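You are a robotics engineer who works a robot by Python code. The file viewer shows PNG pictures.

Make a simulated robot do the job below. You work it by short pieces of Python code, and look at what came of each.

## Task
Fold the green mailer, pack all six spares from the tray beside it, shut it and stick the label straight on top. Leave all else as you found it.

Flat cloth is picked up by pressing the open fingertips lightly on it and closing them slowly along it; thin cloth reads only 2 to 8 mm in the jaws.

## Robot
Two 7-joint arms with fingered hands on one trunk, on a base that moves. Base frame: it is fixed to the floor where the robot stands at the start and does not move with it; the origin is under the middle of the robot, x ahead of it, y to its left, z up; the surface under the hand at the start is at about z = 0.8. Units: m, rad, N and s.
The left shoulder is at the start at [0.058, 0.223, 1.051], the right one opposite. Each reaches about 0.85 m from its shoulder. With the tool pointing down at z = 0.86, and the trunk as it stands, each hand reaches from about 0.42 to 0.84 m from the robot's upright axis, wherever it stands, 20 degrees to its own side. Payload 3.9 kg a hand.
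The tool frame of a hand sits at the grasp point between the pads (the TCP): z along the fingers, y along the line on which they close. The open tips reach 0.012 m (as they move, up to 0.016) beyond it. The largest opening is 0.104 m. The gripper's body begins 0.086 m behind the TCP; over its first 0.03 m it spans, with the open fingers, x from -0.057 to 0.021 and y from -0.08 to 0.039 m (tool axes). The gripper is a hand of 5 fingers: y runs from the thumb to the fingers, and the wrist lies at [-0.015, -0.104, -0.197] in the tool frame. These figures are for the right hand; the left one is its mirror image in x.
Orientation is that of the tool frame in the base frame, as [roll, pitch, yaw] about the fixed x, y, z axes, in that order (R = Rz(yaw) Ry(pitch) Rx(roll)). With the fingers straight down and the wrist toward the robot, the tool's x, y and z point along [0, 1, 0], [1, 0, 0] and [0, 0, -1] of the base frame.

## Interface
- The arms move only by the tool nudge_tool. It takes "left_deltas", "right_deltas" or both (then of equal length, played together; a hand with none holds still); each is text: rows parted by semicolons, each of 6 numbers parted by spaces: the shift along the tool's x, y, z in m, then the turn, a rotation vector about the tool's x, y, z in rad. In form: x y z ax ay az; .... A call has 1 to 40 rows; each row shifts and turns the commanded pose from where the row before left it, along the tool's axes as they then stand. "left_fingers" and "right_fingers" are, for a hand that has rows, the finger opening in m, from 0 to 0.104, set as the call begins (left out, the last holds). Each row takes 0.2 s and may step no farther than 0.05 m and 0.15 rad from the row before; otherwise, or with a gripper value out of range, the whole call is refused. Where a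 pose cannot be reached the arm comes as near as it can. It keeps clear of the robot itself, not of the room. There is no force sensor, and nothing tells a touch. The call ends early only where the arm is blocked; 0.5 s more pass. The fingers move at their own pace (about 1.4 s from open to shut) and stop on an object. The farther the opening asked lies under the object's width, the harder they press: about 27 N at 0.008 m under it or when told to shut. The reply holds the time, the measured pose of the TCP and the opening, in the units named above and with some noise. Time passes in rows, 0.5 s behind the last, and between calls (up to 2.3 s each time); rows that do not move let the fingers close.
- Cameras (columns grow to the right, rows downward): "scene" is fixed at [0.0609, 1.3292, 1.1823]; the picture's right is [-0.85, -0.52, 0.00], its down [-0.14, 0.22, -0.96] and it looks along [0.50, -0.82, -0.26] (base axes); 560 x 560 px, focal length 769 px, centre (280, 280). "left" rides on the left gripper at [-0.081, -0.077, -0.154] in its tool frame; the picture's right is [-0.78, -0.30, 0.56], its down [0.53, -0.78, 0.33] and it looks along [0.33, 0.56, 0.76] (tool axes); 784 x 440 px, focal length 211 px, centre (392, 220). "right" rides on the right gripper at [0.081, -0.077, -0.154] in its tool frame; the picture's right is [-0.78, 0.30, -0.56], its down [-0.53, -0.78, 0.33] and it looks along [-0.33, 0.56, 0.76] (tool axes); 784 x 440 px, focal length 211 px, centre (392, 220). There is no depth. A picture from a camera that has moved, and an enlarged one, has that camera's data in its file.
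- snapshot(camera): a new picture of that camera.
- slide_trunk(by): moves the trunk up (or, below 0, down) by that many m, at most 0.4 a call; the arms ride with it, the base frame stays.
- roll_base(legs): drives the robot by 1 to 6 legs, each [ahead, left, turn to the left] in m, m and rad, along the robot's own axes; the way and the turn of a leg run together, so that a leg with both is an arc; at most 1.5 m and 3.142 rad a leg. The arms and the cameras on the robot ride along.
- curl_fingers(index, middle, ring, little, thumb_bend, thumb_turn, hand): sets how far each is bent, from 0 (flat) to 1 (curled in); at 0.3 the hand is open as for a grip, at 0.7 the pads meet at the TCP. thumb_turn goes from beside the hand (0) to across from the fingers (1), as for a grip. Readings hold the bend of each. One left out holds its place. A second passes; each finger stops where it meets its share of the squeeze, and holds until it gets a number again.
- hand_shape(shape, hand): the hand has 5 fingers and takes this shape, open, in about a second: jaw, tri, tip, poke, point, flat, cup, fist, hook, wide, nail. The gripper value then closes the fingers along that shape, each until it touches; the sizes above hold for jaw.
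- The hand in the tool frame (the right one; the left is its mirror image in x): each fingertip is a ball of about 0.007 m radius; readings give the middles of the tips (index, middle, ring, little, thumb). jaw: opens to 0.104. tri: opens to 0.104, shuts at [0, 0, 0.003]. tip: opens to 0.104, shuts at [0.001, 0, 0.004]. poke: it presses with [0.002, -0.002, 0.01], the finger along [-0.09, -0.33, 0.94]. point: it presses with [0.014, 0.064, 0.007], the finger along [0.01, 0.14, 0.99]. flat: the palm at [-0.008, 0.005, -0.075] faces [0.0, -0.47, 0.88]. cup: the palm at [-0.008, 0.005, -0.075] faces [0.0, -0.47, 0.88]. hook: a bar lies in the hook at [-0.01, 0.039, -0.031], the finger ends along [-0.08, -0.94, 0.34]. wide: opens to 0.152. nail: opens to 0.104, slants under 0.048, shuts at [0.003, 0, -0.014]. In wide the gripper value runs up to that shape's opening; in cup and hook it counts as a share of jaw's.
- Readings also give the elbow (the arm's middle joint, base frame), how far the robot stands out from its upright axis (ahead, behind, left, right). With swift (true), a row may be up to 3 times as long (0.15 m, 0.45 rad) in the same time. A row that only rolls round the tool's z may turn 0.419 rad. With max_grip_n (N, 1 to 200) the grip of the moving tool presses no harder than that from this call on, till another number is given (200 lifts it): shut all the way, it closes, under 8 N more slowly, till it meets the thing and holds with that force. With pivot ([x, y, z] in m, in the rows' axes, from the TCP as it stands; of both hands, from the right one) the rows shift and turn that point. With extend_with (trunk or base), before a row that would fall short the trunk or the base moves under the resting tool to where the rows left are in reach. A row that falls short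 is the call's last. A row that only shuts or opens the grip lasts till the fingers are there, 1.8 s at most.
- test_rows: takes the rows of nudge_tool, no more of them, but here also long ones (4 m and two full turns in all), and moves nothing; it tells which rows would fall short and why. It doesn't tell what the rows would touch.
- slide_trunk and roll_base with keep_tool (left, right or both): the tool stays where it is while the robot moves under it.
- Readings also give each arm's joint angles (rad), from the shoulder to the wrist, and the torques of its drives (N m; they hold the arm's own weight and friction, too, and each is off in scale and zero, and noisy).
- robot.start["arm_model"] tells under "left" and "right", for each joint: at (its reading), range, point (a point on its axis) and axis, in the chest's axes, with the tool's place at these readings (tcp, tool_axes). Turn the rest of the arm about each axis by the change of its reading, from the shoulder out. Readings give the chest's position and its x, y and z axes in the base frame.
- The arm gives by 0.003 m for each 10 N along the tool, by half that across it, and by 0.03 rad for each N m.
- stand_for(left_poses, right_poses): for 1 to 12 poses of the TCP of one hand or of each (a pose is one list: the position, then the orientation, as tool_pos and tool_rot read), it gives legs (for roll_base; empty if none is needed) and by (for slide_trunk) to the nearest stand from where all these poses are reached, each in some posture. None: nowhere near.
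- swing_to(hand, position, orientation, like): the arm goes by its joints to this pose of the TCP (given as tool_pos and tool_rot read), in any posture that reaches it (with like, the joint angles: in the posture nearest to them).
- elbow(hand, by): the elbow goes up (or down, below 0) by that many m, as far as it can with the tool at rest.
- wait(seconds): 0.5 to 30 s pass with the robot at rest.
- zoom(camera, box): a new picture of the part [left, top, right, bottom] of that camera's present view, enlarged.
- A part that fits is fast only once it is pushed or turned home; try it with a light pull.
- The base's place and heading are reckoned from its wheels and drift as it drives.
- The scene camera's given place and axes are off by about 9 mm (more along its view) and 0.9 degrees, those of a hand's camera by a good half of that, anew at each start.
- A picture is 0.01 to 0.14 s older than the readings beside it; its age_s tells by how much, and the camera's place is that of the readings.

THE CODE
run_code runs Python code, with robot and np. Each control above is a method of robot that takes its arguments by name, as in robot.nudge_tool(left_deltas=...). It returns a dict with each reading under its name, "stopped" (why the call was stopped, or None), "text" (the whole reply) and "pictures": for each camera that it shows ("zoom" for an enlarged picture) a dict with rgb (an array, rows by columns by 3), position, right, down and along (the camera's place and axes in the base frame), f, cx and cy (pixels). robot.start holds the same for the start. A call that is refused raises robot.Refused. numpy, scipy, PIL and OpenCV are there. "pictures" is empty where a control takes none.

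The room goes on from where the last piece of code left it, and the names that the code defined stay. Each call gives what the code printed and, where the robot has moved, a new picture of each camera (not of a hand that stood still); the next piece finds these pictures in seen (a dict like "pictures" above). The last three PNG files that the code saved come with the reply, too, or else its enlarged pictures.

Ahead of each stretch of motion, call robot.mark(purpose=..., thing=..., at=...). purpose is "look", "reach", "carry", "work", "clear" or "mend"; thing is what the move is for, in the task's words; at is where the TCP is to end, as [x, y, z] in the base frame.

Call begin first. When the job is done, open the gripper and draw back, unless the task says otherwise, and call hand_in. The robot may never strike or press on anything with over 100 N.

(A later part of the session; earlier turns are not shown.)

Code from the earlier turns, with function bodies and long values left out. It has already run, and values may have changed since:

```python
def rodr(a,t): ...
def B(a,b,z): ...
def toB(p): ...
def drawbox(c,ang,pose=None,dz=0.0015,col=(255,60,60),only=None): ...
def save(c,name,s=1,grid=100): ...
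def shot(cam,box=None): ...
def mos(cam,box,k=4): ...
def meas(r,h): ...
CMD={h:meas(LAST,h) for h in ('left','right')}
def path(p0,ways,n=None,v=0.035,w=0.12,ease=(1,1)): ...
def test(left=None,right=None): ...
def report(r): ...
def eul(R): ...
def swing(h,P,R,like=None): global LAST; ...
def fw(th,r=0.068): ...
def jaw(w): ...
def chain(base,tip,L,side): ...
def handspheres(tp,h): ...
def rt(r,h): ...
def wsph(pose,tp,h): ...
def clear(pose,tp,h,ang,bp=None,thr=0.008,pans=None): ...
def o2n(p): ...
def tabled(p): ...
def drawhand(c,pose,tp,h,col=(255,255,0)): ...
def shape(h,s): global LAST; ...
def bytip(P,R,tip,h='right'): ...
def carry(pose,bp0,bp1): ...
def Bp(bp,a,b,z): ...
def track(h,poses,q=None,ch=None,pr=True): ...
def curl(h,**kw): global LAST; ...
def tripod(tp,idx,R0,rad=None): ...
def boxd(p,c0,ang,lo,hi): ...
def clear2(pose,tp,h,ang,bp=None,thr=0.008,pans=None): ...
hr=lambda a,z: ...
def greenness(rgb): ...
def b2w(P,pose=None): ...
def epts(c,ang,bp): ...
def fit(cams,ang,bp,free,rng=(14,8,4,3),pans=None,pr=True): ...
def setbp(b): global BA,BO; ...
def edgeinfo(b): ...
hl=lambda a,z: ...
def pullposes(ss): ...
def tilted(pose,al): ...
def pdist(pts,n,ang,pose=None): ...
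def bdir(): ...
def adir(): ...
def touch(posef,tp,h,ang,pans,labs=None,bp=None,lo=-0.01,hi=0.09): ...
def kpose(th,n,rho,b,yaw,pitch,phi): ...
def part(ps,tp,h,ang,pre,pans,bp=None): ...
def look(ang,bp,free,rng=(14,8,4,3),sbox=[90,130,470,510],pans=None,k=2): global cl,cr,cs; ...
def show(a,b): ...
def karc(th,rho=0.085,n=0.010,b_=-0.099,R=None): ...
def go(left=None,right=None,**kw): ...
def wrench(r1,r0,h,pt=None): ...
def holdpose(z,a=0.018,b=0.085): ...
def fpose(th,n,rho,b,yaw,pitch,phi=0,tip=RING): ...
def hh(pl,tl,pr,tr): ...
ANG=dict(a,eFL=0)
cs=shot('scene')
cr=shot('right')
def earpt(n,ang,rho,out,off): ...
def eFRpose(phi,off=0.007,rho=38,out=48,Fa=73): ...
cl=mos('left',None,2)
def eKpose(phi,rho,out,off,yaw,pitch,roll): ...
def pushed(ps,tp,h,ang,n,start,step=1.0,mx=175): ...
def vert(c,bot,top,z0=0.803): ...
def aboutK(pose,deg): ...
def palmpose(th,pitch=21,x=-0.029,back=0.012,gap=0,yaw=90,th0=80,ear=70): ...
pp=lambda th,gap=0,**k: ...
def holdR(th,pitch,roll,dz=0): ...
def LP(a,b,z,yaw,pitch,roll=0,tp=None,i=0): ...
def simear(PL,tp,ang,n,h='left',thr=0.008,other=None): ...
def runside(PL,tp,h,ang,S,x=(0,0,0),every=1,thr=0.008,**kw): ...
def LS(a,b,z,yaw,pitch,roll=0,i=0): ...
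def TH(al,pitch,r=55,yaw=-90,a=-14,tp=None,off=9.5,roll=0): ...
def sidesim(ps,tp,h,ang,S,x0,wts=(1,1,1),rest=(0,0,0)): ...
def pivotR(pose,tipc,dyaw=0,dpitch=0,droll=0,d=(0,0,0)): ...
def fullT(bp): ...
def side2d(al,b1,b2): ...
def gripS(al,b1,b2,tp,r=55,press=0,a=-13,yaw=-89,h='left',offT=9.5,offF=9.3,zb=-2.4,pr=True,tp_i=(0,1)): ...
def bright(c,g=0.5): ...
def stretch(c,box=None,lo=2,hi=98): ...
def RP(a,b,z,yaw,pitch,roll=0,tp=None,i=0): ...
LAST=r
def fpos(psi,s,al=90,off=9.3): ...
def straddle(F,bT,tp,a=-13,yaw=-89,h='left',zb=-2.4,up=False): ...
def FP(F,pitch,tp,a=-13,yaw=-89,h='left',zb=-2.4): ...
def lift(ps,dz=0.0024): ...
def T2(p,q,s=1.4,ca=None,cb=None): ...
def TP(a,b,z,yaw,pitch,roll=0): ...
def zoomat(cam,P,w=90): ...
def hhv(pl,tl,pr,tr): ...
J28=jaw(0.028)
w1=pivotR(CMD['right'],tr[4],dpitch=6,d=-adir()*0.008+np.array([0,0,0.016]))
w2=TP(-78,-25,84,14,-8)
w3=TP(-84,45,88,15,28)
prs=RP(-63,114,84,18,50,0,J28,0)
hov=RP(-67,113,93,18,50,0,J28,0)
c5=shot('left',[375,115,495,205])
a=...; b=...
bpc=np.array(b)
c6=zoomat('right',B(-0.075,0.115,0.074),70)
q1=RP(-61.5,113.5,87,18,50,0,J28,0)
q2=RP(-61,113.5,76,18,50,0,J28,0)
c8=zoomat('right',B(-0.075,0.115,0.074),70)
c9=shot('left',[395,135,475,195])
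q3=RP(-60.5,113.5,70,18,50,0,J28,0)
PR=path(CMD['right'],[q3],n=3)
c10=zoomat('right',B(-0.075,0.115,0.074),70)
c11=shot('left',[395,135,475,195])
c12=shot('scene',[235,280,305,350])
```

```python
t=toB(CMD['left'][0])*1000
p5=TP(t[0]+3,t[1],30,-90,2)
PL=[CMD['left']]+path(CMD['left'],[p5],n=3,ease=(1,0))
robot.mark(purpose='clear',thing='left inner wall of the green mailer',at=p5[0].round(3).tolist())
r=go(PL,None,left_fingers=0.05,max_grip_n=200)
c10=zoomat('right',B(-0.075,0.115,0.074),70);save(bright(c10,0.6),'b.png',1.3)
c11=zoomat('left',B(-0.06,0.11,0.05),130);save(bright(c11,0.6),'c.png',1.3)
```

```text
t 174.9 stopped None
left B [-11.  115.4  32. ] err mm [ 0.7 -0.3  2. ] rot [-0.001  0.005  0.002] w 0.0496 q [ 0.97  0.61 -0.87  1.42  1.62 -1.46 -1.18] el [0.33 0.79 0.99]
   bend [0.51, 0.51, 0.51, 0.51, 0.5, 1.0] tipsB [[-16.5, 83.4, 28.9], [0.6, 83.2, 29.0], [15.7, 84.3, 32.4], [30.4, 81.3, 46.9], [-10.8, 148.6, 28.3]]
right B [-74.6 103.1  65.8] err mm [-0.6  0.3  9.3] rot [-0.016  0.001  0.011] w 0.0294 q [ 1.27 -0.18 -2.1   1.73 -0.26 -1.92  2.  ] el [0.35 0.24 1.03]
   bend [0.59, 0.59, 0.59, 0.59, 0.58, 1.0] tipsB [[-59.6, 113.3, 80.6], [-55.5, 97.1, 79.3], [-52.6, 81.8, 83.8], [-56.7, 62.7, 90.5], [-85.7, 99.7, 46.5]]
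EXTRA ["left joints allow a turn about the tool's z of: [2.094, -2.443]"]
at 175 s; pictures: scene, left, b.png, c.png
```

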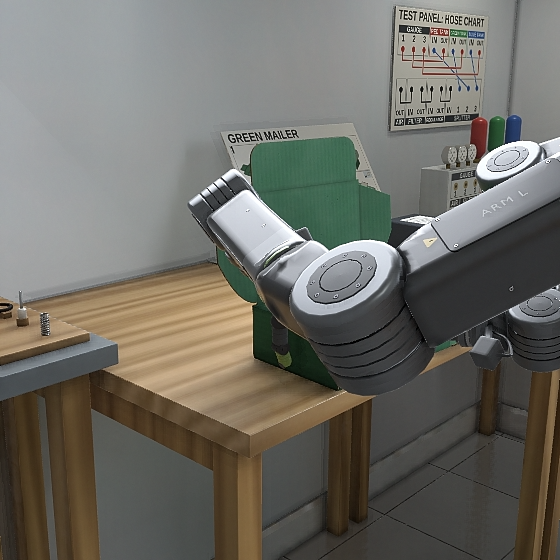

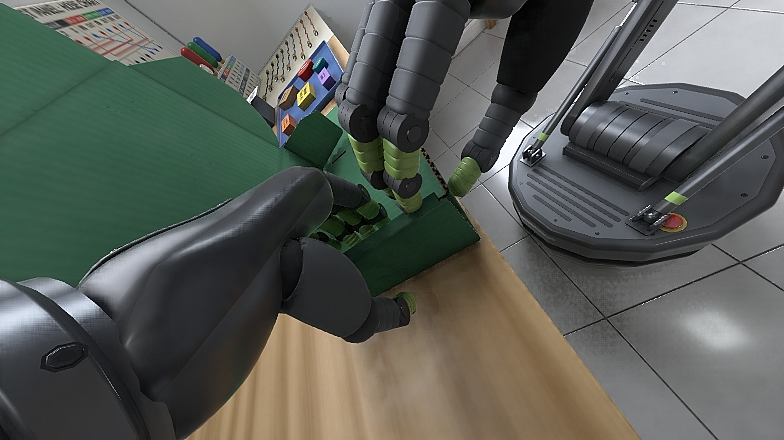

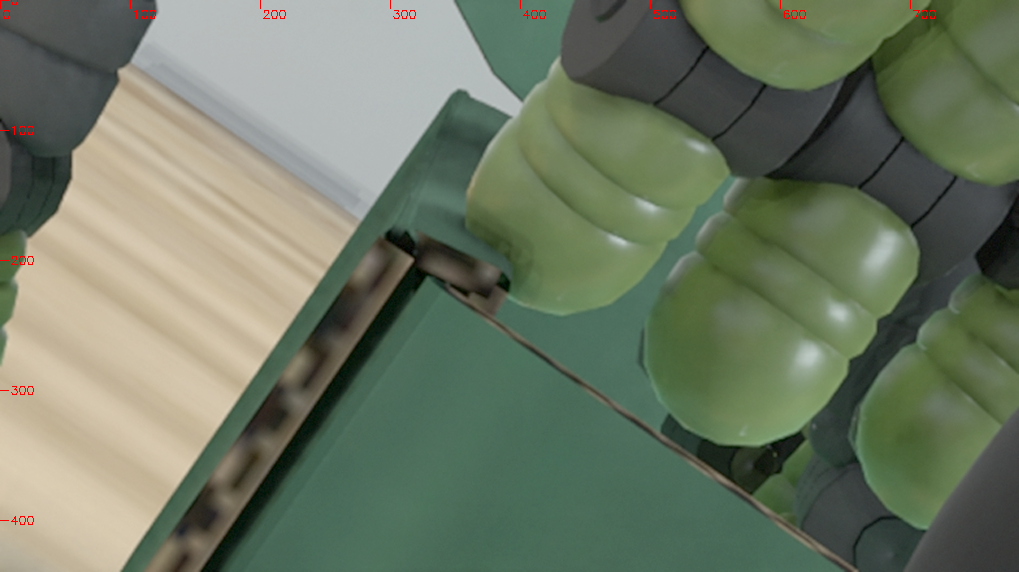

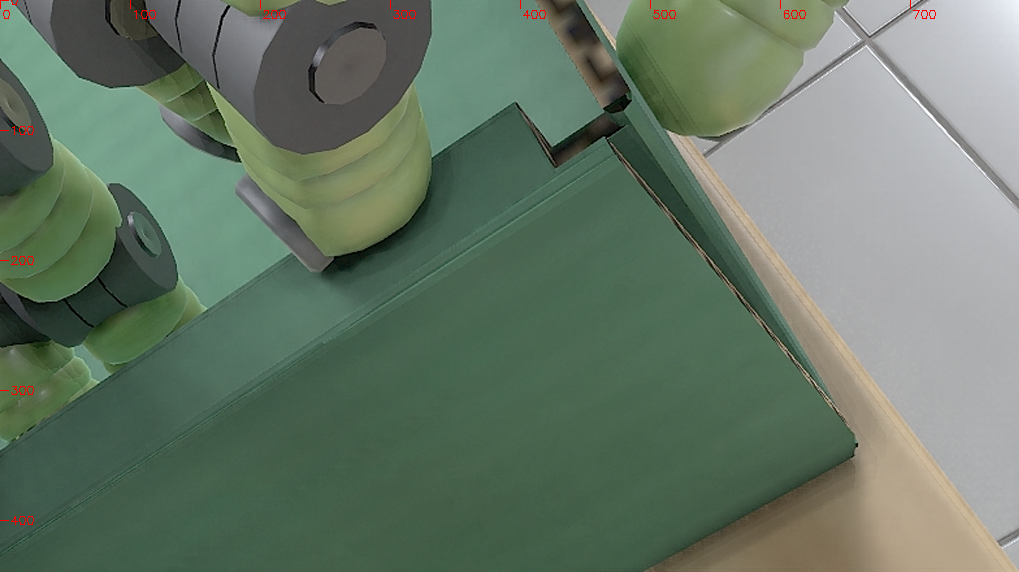

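```python
a,b=look({**ANG,'F':89,'RL':79,'IL':101},bpc,['x','y','th','F','K','L','eKR'],pans=['base','F','K','L','T','WL','WR','eKR','SR','RR','IR','SL'])
ANG.update(a);bpc=np.array(b);setbp(bpc)
pr_=meas(LAST,'right');tr=np.array(LAST['right_fingertips'])
J80=jaw(0.08)
for roll in (12,-12):
    ps=TP(16,-121,44,-90,0,roll);print(roll,(toB(ps[0]+(J80*[-1,1,1])@ps[1].T)*1000).round(0).tolist(),clear2(ps,J80,'left',ANG,thr=0.03),hh(ps,J80,pr_,tr))
```

```text
fit {'x': 0.5153, 'y': 0.4127, 'th': -0.2534, 'F': 85.9, 'K': 81.8, 'L': 3.2, 'eKR': 56.8} n 576 inl 346 med 0.72
centre depth 78.8 lateral -281.5 turn vs table -2.7
12 [[11.0, -167.0, 40.0], [28.0, -168.0, 42.0], [43.0, -169.0, 50.0], [54.0, -167.0, 70.0], [16.0, -74.0, 42.0]] ['eKR:middle3- 5.0', 'eFR:index2+ 22.8', 'WR:little1+ 26.7', 'SR:index3+ 29.2'] camera-palm 60
-12 [[10.0, -167.0, 42.0], [26.0, -168.0, 38.0], [43.0, -169.0, 38.0], [61.0, -167.0, 52.0], [15.0, -74.0, 42.0]] ['L:wrist+ -28.5', 'T:wrist+ -30.7', 'eKR:middle3- 4.6', 'eFR:index3+ 25.3', 'WR:palm+ -3.4', 'SR:middle3+ 27.2', 'table:middle3 29.9'] camera-palm 106
at 175 s; pictures: a.png, b.png, c.png
```

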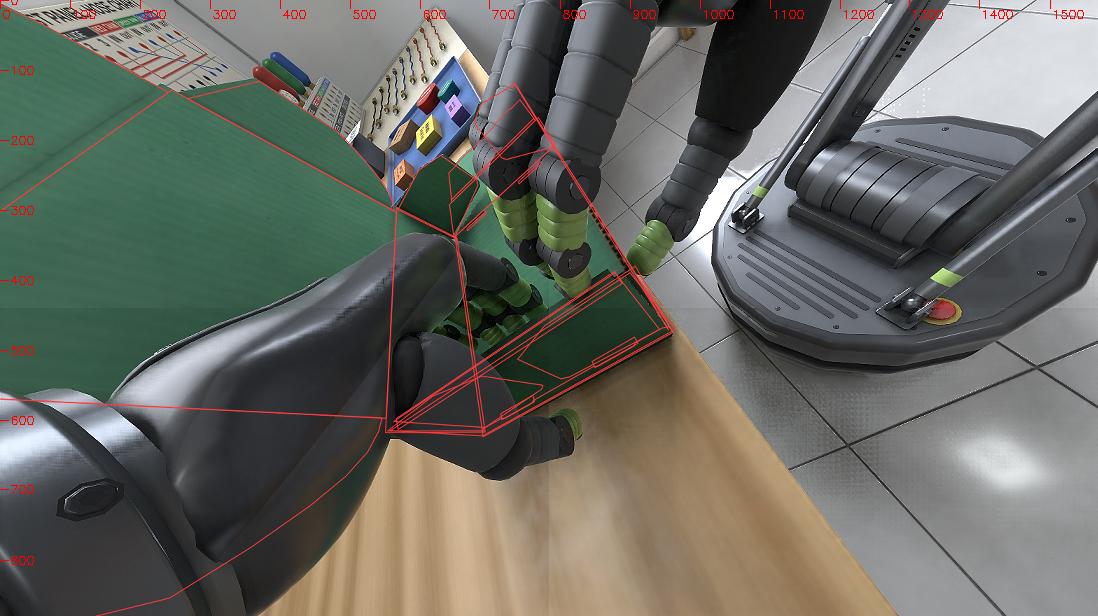

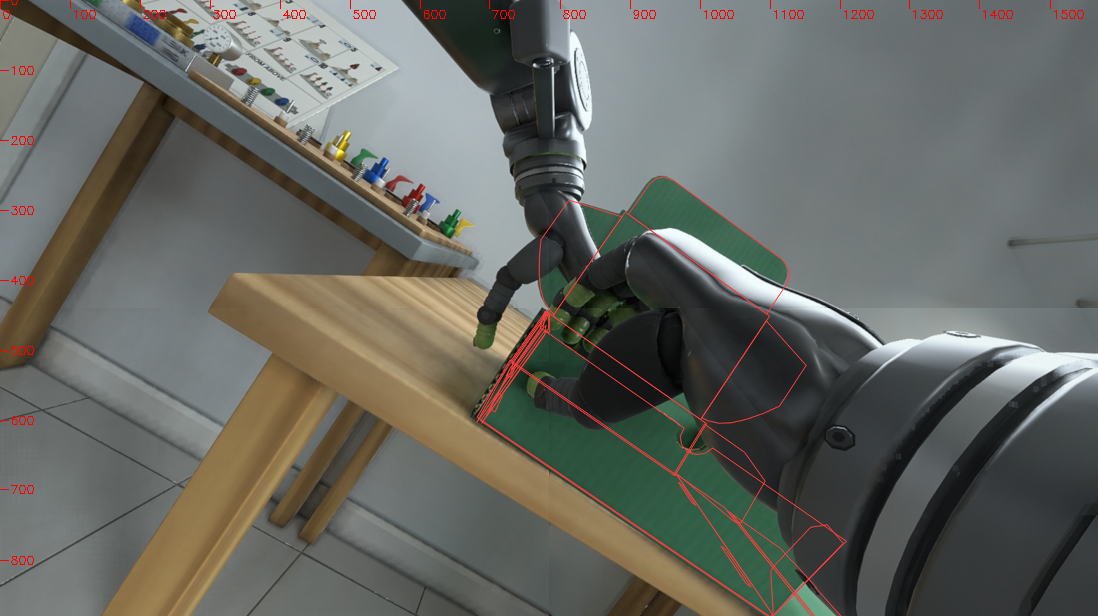

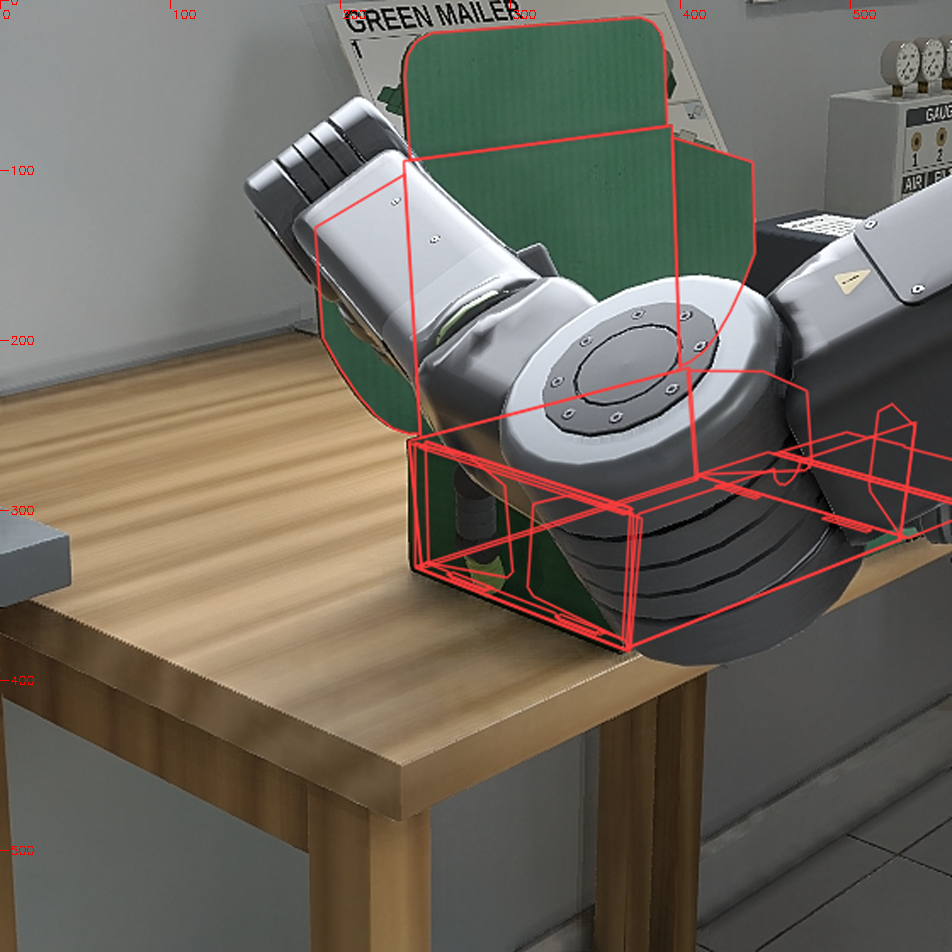

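```python
ANG.update(K=84,L=1,F=88,eKR=55)
L3=cl
J90=jaw(0.09)
g0=TP(19,-124,44,-90,0,12)
W=[TP(-2,112,88,-90,2,0),TP(4,60,112,-90,2,4),TP(12,-80,108,-90,0,10),TP(18,-122,82,-90,0,12),g0]
PL=path(CMD['left'],W,v=0.038,w=0.12);print(len(PL))
for i,ps in enumerate(PL):
    tp=jaw(min(0.09,0.05+0.015*i))
    print((toB(ps[0])*1000).round(0),clear2(ps,tp,'left',ANG,thr=0.012),hh(ps,tp,pr_,tr))
track('left',PL);test(PL,None)
```

```text
11
[ -8. 116.  50.] [] index1-ring2 20
[ -3. 114.  80.] [] index2-ring2 28
[  0.  95. 103.] [] index3-little3 38
[  4.  56. 112.] [] thumb3-middle2 46
[  7.  19. 112.] [] thumb3-ring2 44
[  8. -19. 111.] [] thumb3-little3 57
[ 10. -56. 109.] [] thumb2-little2 78
[ 13. -91. 106.] [] camera-palm 92
[  18. -122.   84.] [] camera-palm 87
[  19. -124.   59.] ['eKR:middle3- 10.9'] camera-palm 71
[  19. -124.   44.] ['eKR:index3- 10.9'] camera-palm 63
left ik err 0.0000 margin 0.51 q [ 1.16  0.23 -1.26  1.48  1.34 -1.07 -0.74] elbow [0.38 0.67 1.01] wrist [0.5  0.4  1.04]
every row is in reach
left fingertips at the last pose, as now bent (base frame): [[0.49, 0.257, 0.841], [0.506, 0.253, 0.845], [0.521, 0.25, 0.852], [0.531, 0.244, 0.868], [0.512, 0.319, 0.843]]
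at 175 s; pictures: scene
```

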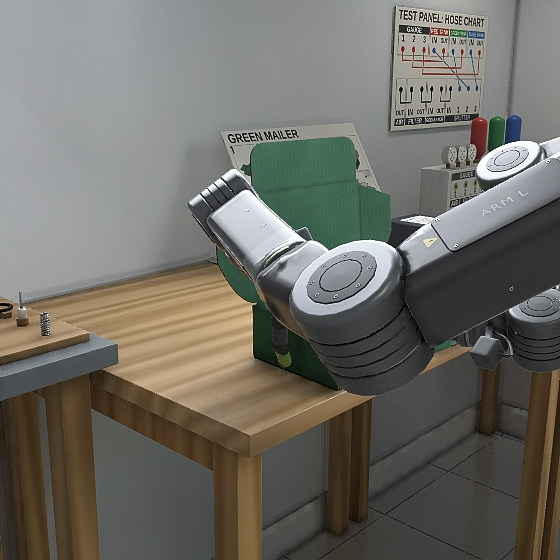

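```python
PL=path(CMD['left'],W,n=13)
robot.mark(purpose='reach',thing='back right ear of the green mailer',at=g0[0].round(3).tolist())
r=go(PL,None,left_fingers=0.09)
a,b=look(ANG,bpc,['x','y','th','F','K','L','eKR','eFR'],pans=['base','F','K','L','T','WL','WR','eKR','eFR','SR','RR','IR','SL'])
L4=cl
```

```text
t 178.6 stopped None
left B [  19.3 -124.    45.8] err mm [0.3 0.  1.8] rot [ 0.005  0.001 -0.002] w 0.0882 q [ 1.05  0.18 -1.09  1.48  1.22 -1.21 -0.77] el [0.37 0.66 0.98]
   bend [0.35, 0.36, 0.36, 0.36, 0.37, 0.98] tipsB [[14.7, -176.1, 40.4], [30.7, -176.1, 43.9], [45.6, -176.2, 51.3], [57.9, -176.2, 70.8], [19.4, -71.1, 43.7]]
right B [-75.2 101.4  65.2] err mm [-1.2 -0.7  8.7] rot [-0.015  0.006  0.012] w 0.028 q [ 1.27 -0.17 -2.11  1.73 -0.27 -1.92  2.  ] el [0.36 0.24 1.03]
   bend [0.59, 0.59, 0.59, 0.59, 0.59, 1.0] tipsB [[-62.9, 114.1, 79.2], [-56.0, 95.4, 78.7], [-53.0, 80.1, 83.0], [-57.0, 61.0, 89.7], [-86.3, 99.2, 46.4]]
EXTRA ["left joints allow a turn about the tool's z of: [2.269, -0.698]"]
fit {'x': 0.5193, 'y': 0.4178, 'th': -0.229, 'F': 88.2, 'K': 85.8, 'L': -1.6, 'eKR': 59.9, 'eFR': 43.9} n 634 inl 329 med 0.95
centre depth 81.6 lateral -275.7 turn vs table -1.3
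at 179 s; pictures: scene, left, a.png, b.png, c.png
```

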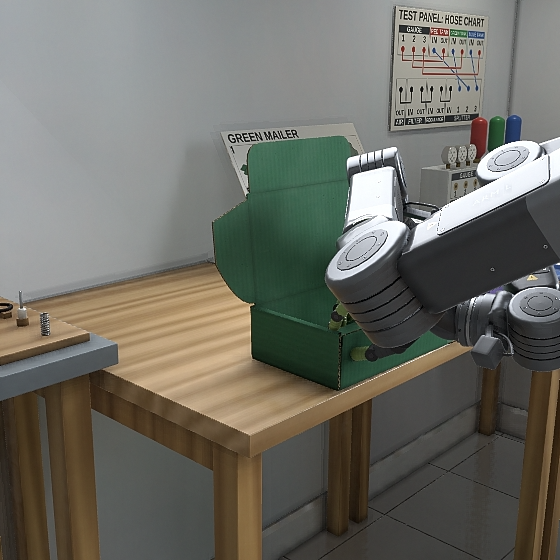

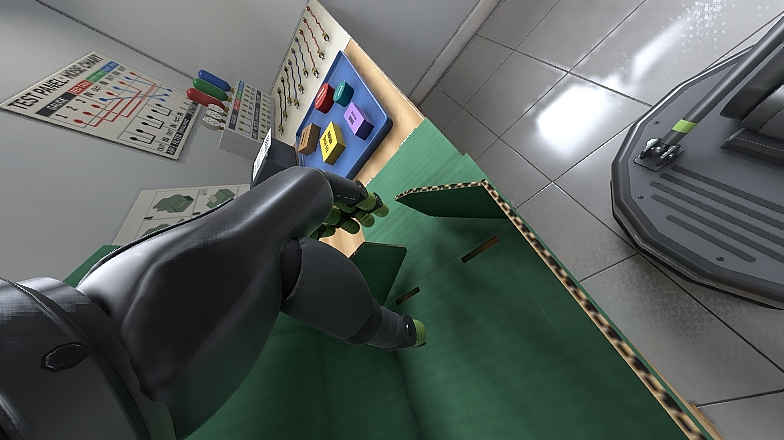

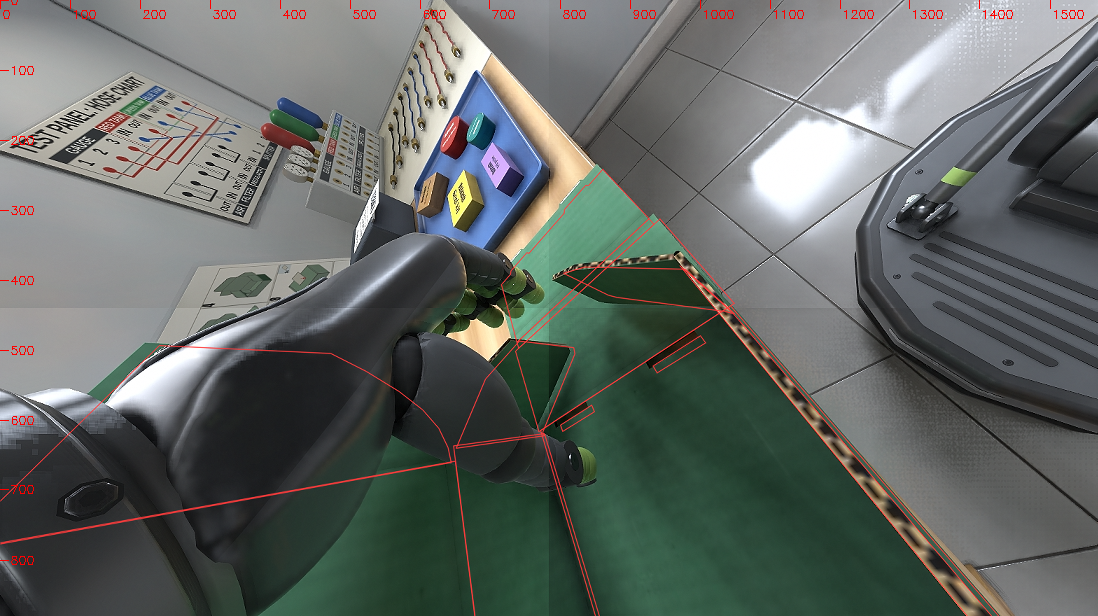

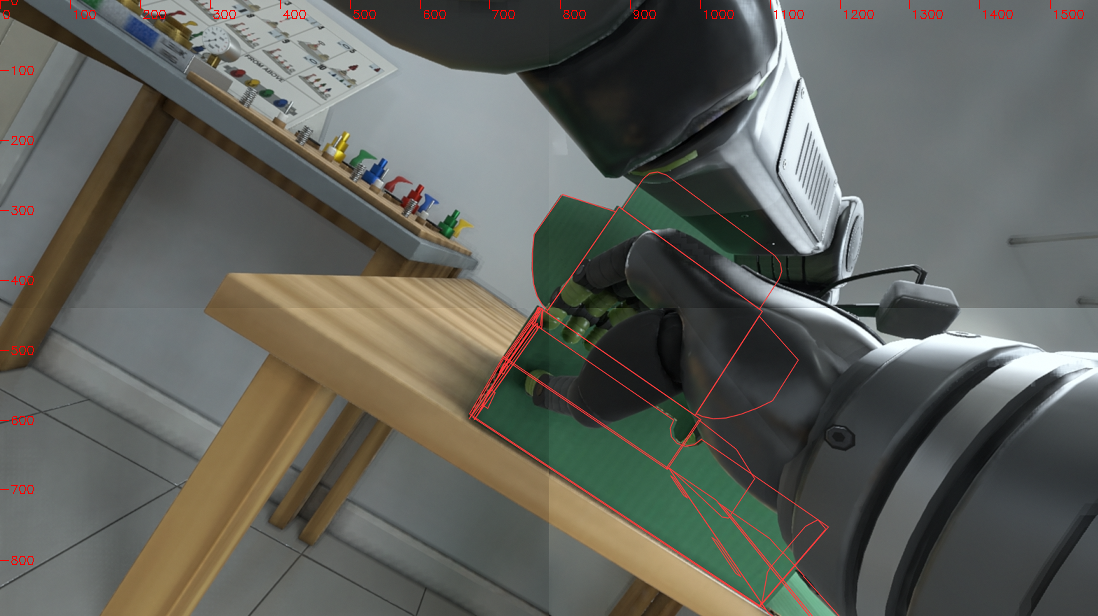

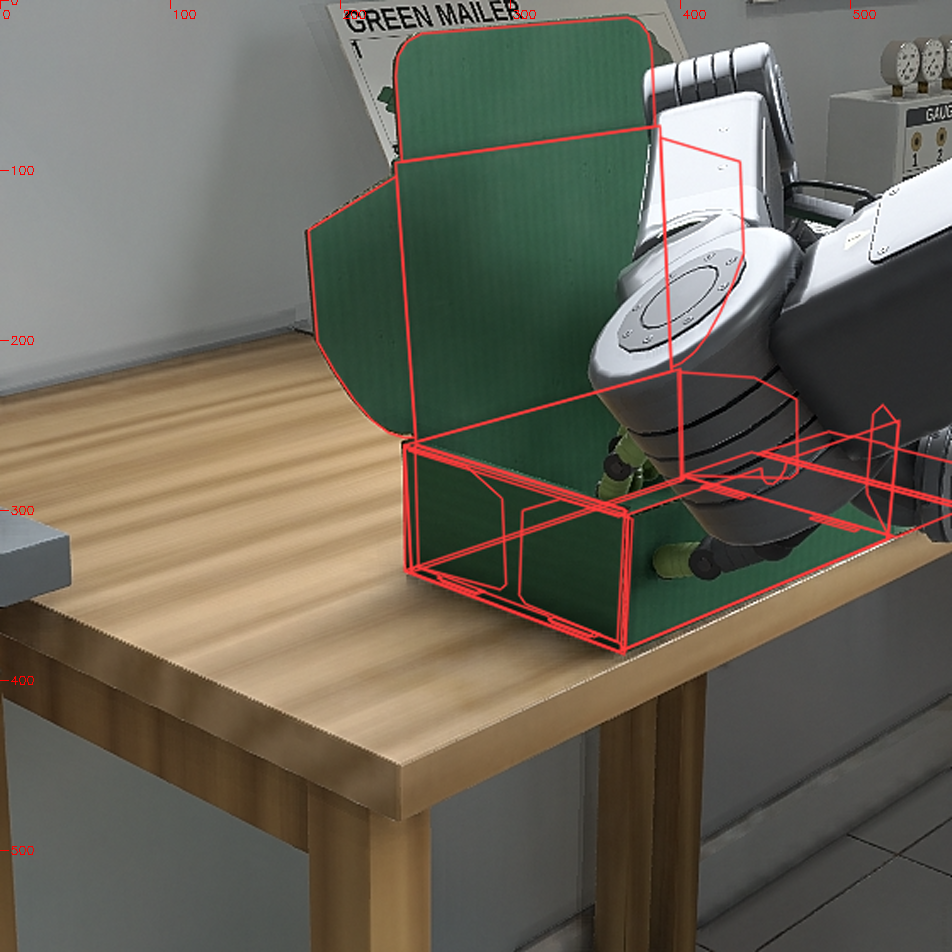

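```python
PP=['base','F','K','L','T','WL','WR','eKR','eFR','SR','RR','IR','SL']
a2,b2=fit([cl,cr,cs],a,np.r_[b,0,0],['x','y','th','tilt','roll','F','K','L','eKR','eFR'],pans=PP)
show(a2,b2);print(b2)
```

```text
fit {'x': 0.5189, 'y': 0.4181, 'th': -0.2265, 'tilt': 0.4315, 'roll': 0.112, 'F': 89.3, 'K': 83.7, 'L': 0.7, 'eKR': 58.2, 'eFR': 43.1} n 677 inl 362 med 0.92
[ 0.5189  0.4181 -0.2265  0.4315  0.112 ]
at 179 s; pictures: a.png, b.png, c.png
```

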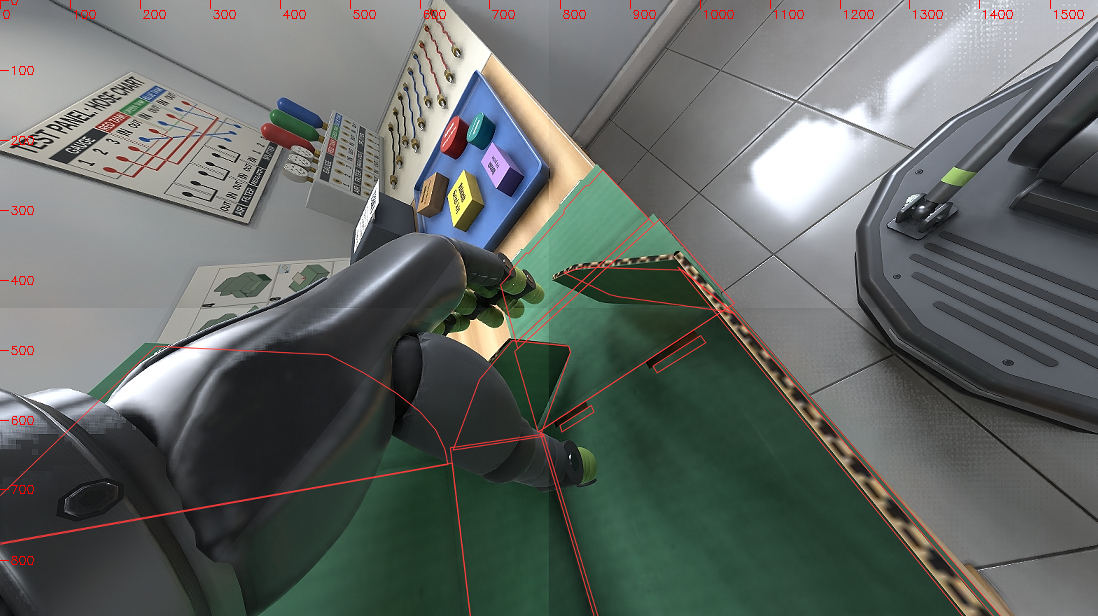

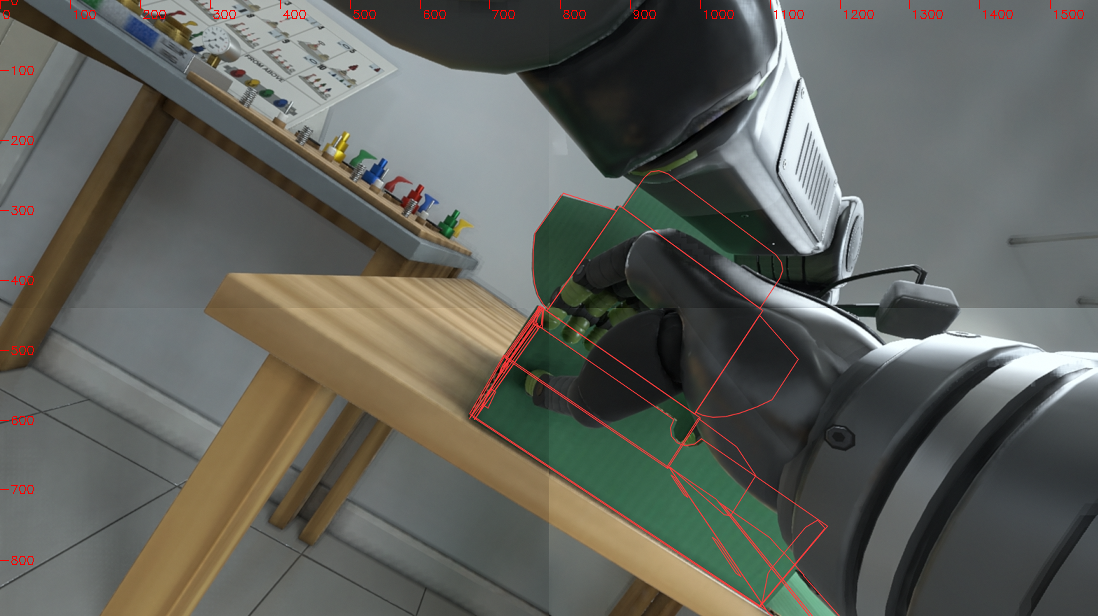

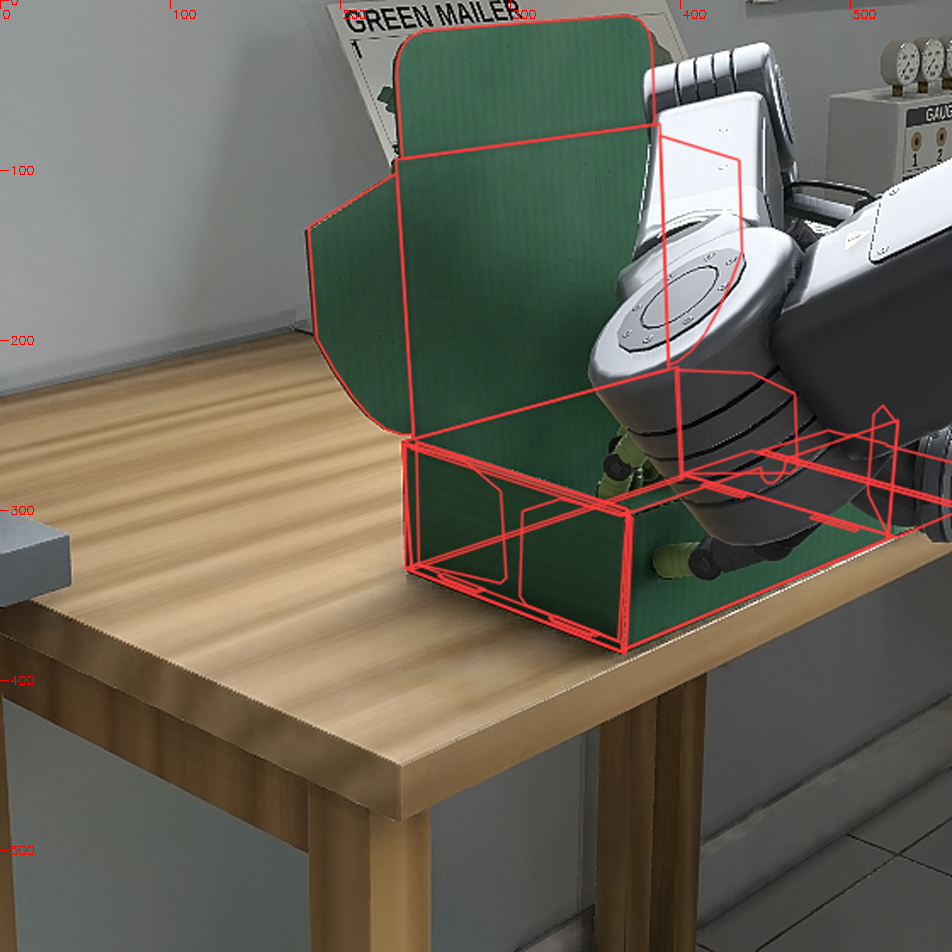

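```python
bpc=np.array(b);setbp(bpc);ANG.update(F=89,K=84,L=0.7,eKR=58,eFR=45)
g1=TP(18,-119,43,-90,0,12)
def arcK(ps,deg,extra=0):
    c=B(0.0763,0,0.0015);Q=rodr(bdir(),-np.radians(deg))
    return (c+Q@(ps[0]-c)-[0,0,extra],Q@ps[1])
g2=arcK(g1,6.5,0.002)
print((toB(g2[0])*1000).round(1),hh(g2,jaw(0.003),meas(LAST,'right'),tr))
PL=path(CMD['left'],[g1],n=4)+[g1]*3+path(g1,[g2],n=4)
test(PL,None)
robot.mark(purpose='work',thing='back wall of the green mailer',at=g2[0].round(3).tolist())
r=go(PL,None,left_fingers=0.0)
c10=zoomat('right',B(-0.075,0.115,0.074),70);save(bright(c10,0.6),'x.png',1.3)
a,b=look({**ANG,'K':90,'eKR':87},bpc,['x','y','th','F','K','L','eKR','eFR'],pans=PP)
save(bright(c10,0.6),'b.png',1.3)
```

```text
[  13.7 -119.    34.1] camera-palm 42
every row is in reach
left fingertips at the last pose, as now bent (base frame): [[0.49, 0.248, 0.831], [0.505, 0.245, 0.836], [0.519, 0.242, 0.845], [0.528, 0.239, 0.866], [0.519, 0.349, 0.834]]
t 181.3 stopped None
left B [  14.9 -120.1   36.5] err mm [ 1.2 -1.1  2.4] rot [ 0.     0.003 -0.003] w 0.027 q [ 1.    0.24 -1.1   1.59  1.1  -1.13 -0.74] el [0.35 0.68 0.97]
   bend [0.52, 0.66, 0.66, 0.44, 0.6, 1.0] tipsB [[10.7, -150.0, 30.7], [26.7, -132.7, 36.1], [40.7, -132.3, 45.0], [52.3, -163.1, 61.5], [15.8, -100.5, 33.3]]
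right B [-75.6  98.2  65. ] err mm [-1.5  0.2  8.5] rot [-0.019  0.006  0.009] w 0.0286 q [ 1.27 -0.18 -2.11  1.73 -0.27 -1.92  2.  ] el [0.36 0.24 1.03]
   bend [0.6, 0.59, 0.59, 0.59, 0.59, 1.0] tipsB [[-61.2, 108.7, 78.5], [-56.7, 91.8, 78.6], [-54.0, 76.5, 83.0], [-58.5, 57.4, 89.6], [-87.2, 94.8, 48.1]]
EXTRA ["left joints allow a turn about the tool's z of: [2.443, -0.349]"]
fit {'x': 0.5198, 'y': 0.417, 'th': -0.2168, 'F': 89.1, 'K': 84.7, 'L': -0.2, 'eKR': 90.3, 'eFR': 46.7} n 713 inl 406 med 0.77
centre depth 82.3 lateral -276.4 turn vs table -0.6
at 182 s; pictures: scene, left, a.png, c.png, b.png
```

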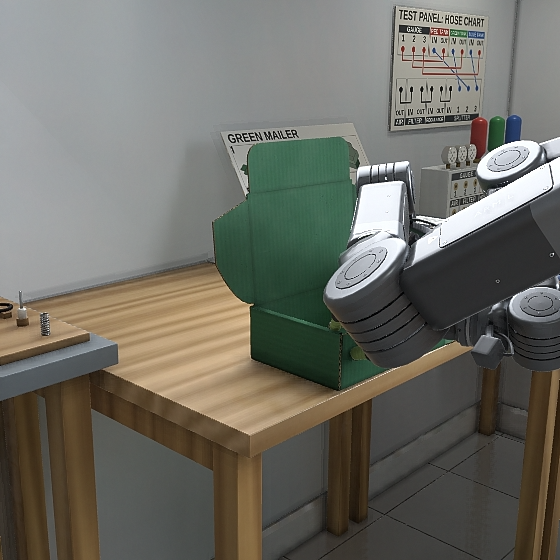

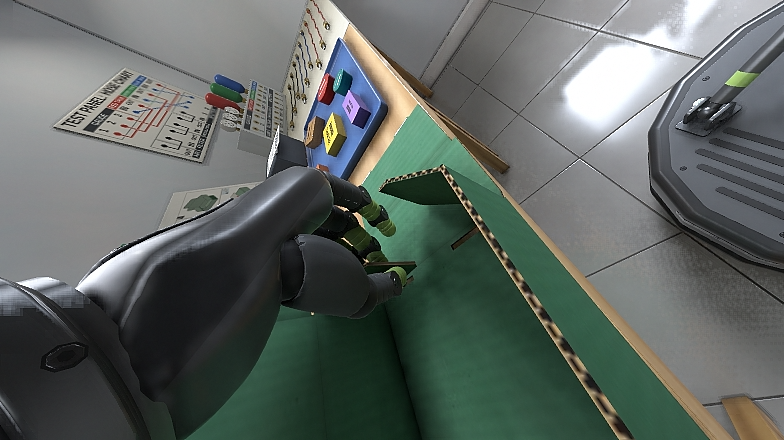

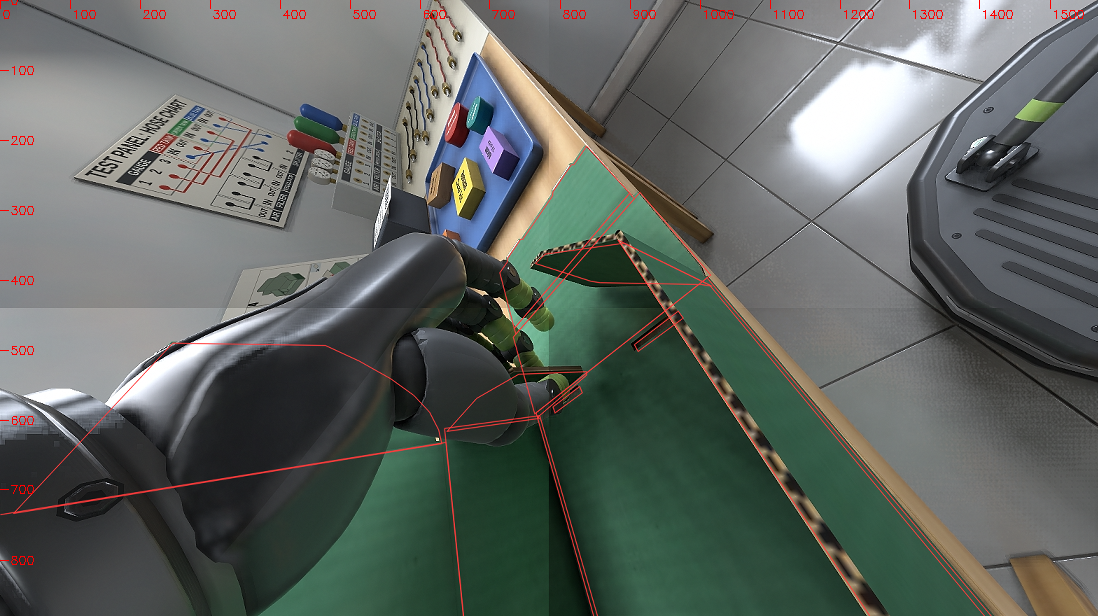

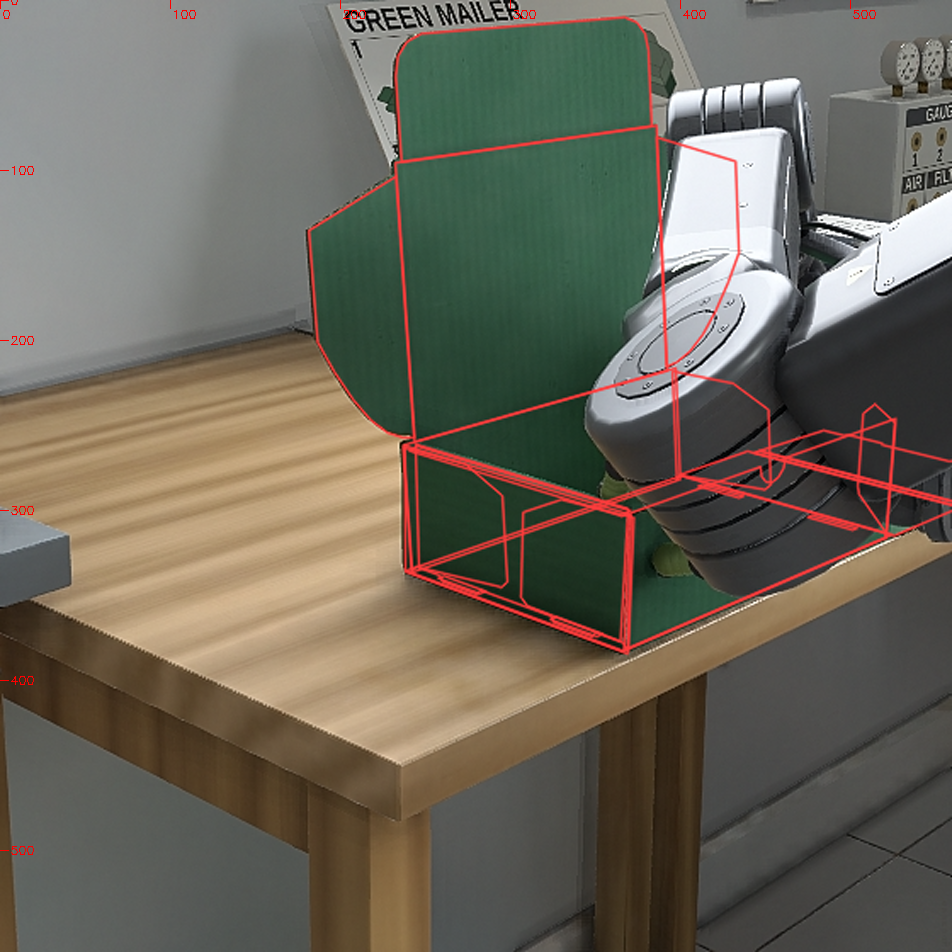

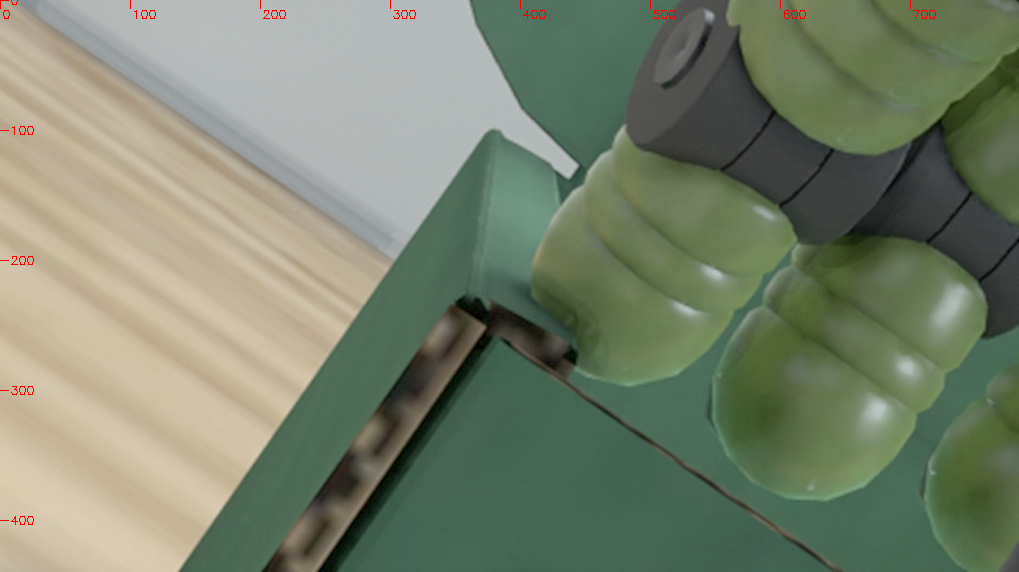

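```python
r=robot.snapshot(camera='left');print(r['text'][:1500])
bpc=np.array(b);setbp(bpc)
if 'left_bend' in r: report(r)
c10=zoomat('right',B(-0.075,0.115,0.074),45);save(bright(c10,0.6),'b.png',1.3)
c11=shot('left',[300,180,460,320]);save(bright(c11,0.6),'a.png',1.3)
c12=shot('scene',[235,280,375,400]);save(bright(c12,0.6),'c.png',1.5)
```

```text
taken
at 182 s; pictures: b.png, a.png, c.png
```

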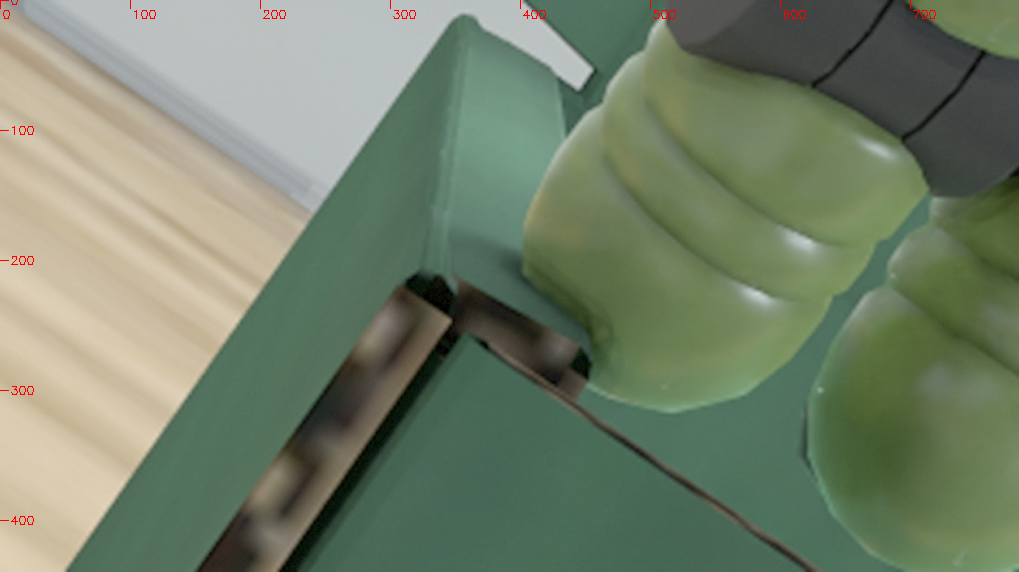

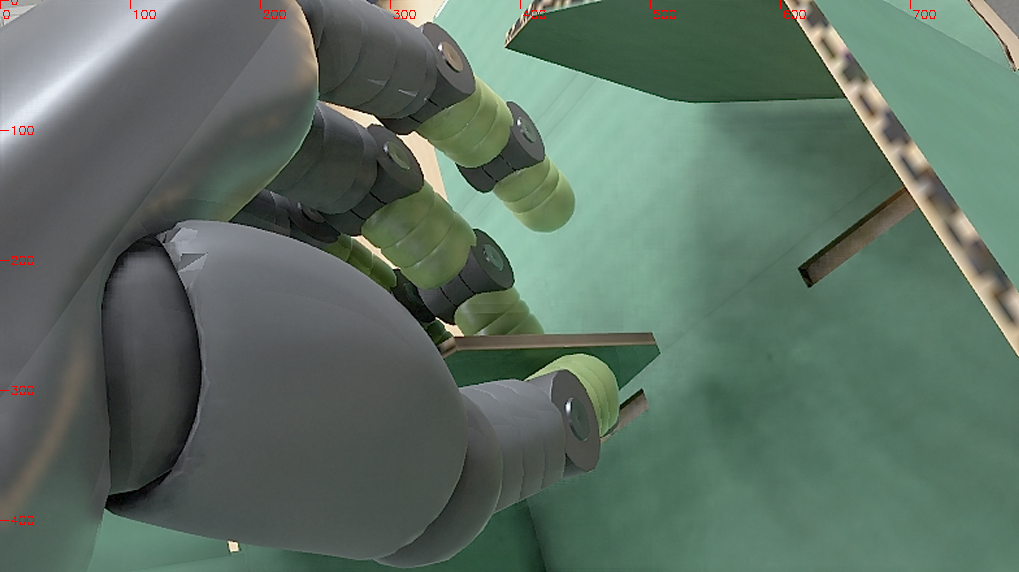

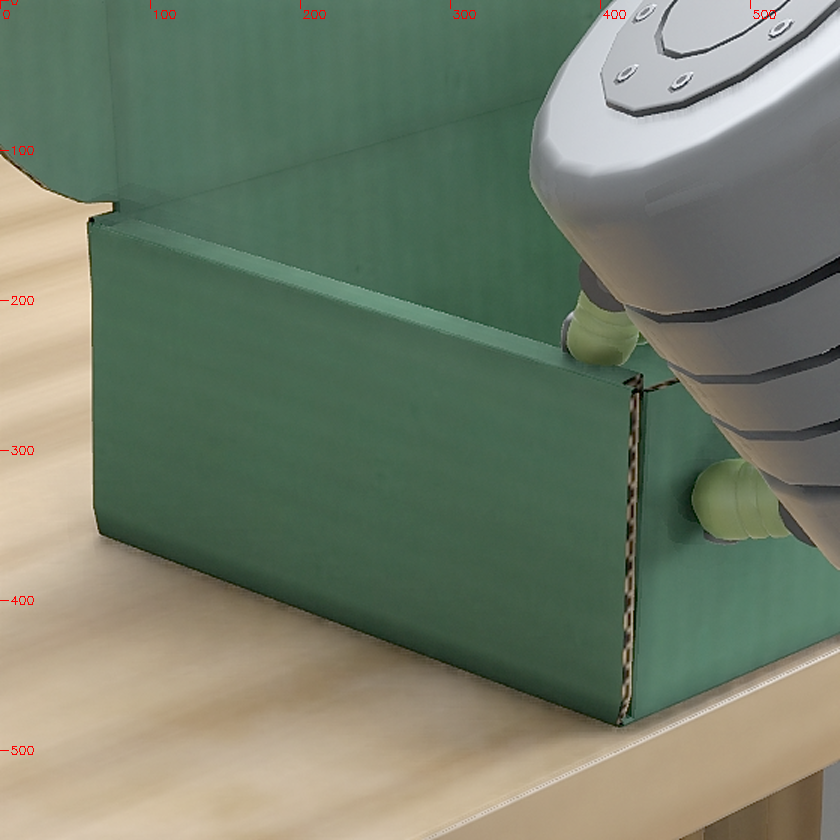

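```python
robot.mark(purpose='work',thing='back wall of the green mailer',at=CMD['left'][0].round(3).tolist())
r=curl('left',index=0.74,middle=0.74,ring=0.74,thumb_bend=0.76);report(r)
c11=shot('left',[300,180,460,320]);save(bright(c11,0.6),'a.png',1.0)
```

```text
left None [[-0.0072, 0.0136, 0.0044], [0.0107, 0.0111, 0.004], [0.0255, 0.0069, -0.001], [0.0425, 0.0425, -0.0132], [-0.0018, 0.001, -0.0004]] [0.65, 0.68, 0.7, 0.44, 0.73, 1.0] 0.0
t 183.1 stopped None
left B [  13.1 -120.2   37.6] err mm [ 1.6 -1.7  3.5] rot [-0.003  0.003  0.006] w 0.0 q [ 1.    0.24 -1.1   1.58  1.11 -1.13 -0.75] el [0.36 0.68 0.97]
   bend [0.65, 0.68, 0.7, 0.44, 0.73, 1.0] tipsB [[7.5, -133.7, 31.1], [24.3, -131.5, 37.2], [36.8, -127.5, 46.7], [48.4, -163.3, 63.7], [11.3, -121.1, 37.4]]
right B [-75.6 100.   65.4] err mm [-2.   0.4  8.9] rot [-0.018  0.011  0.008] w 0.0255 q [ 1.27 -0.18 -2.11  1.73 -0.27 -1.92  2.  ] el [0.36 0.24 1.03]
   bend [0.6, 0.59, 0.59, 0.59, 0.61, 1.0] tipsB [[-61.8, 110.3, 78.6], [-56.7, 93.4, 78.9], [-54.2, 78.1, 83.3], [-58.8, 59.1, 89.9], [-85.6, 97.6, 46.0]]
at 183 s; pictures: scene, left, a.png
```

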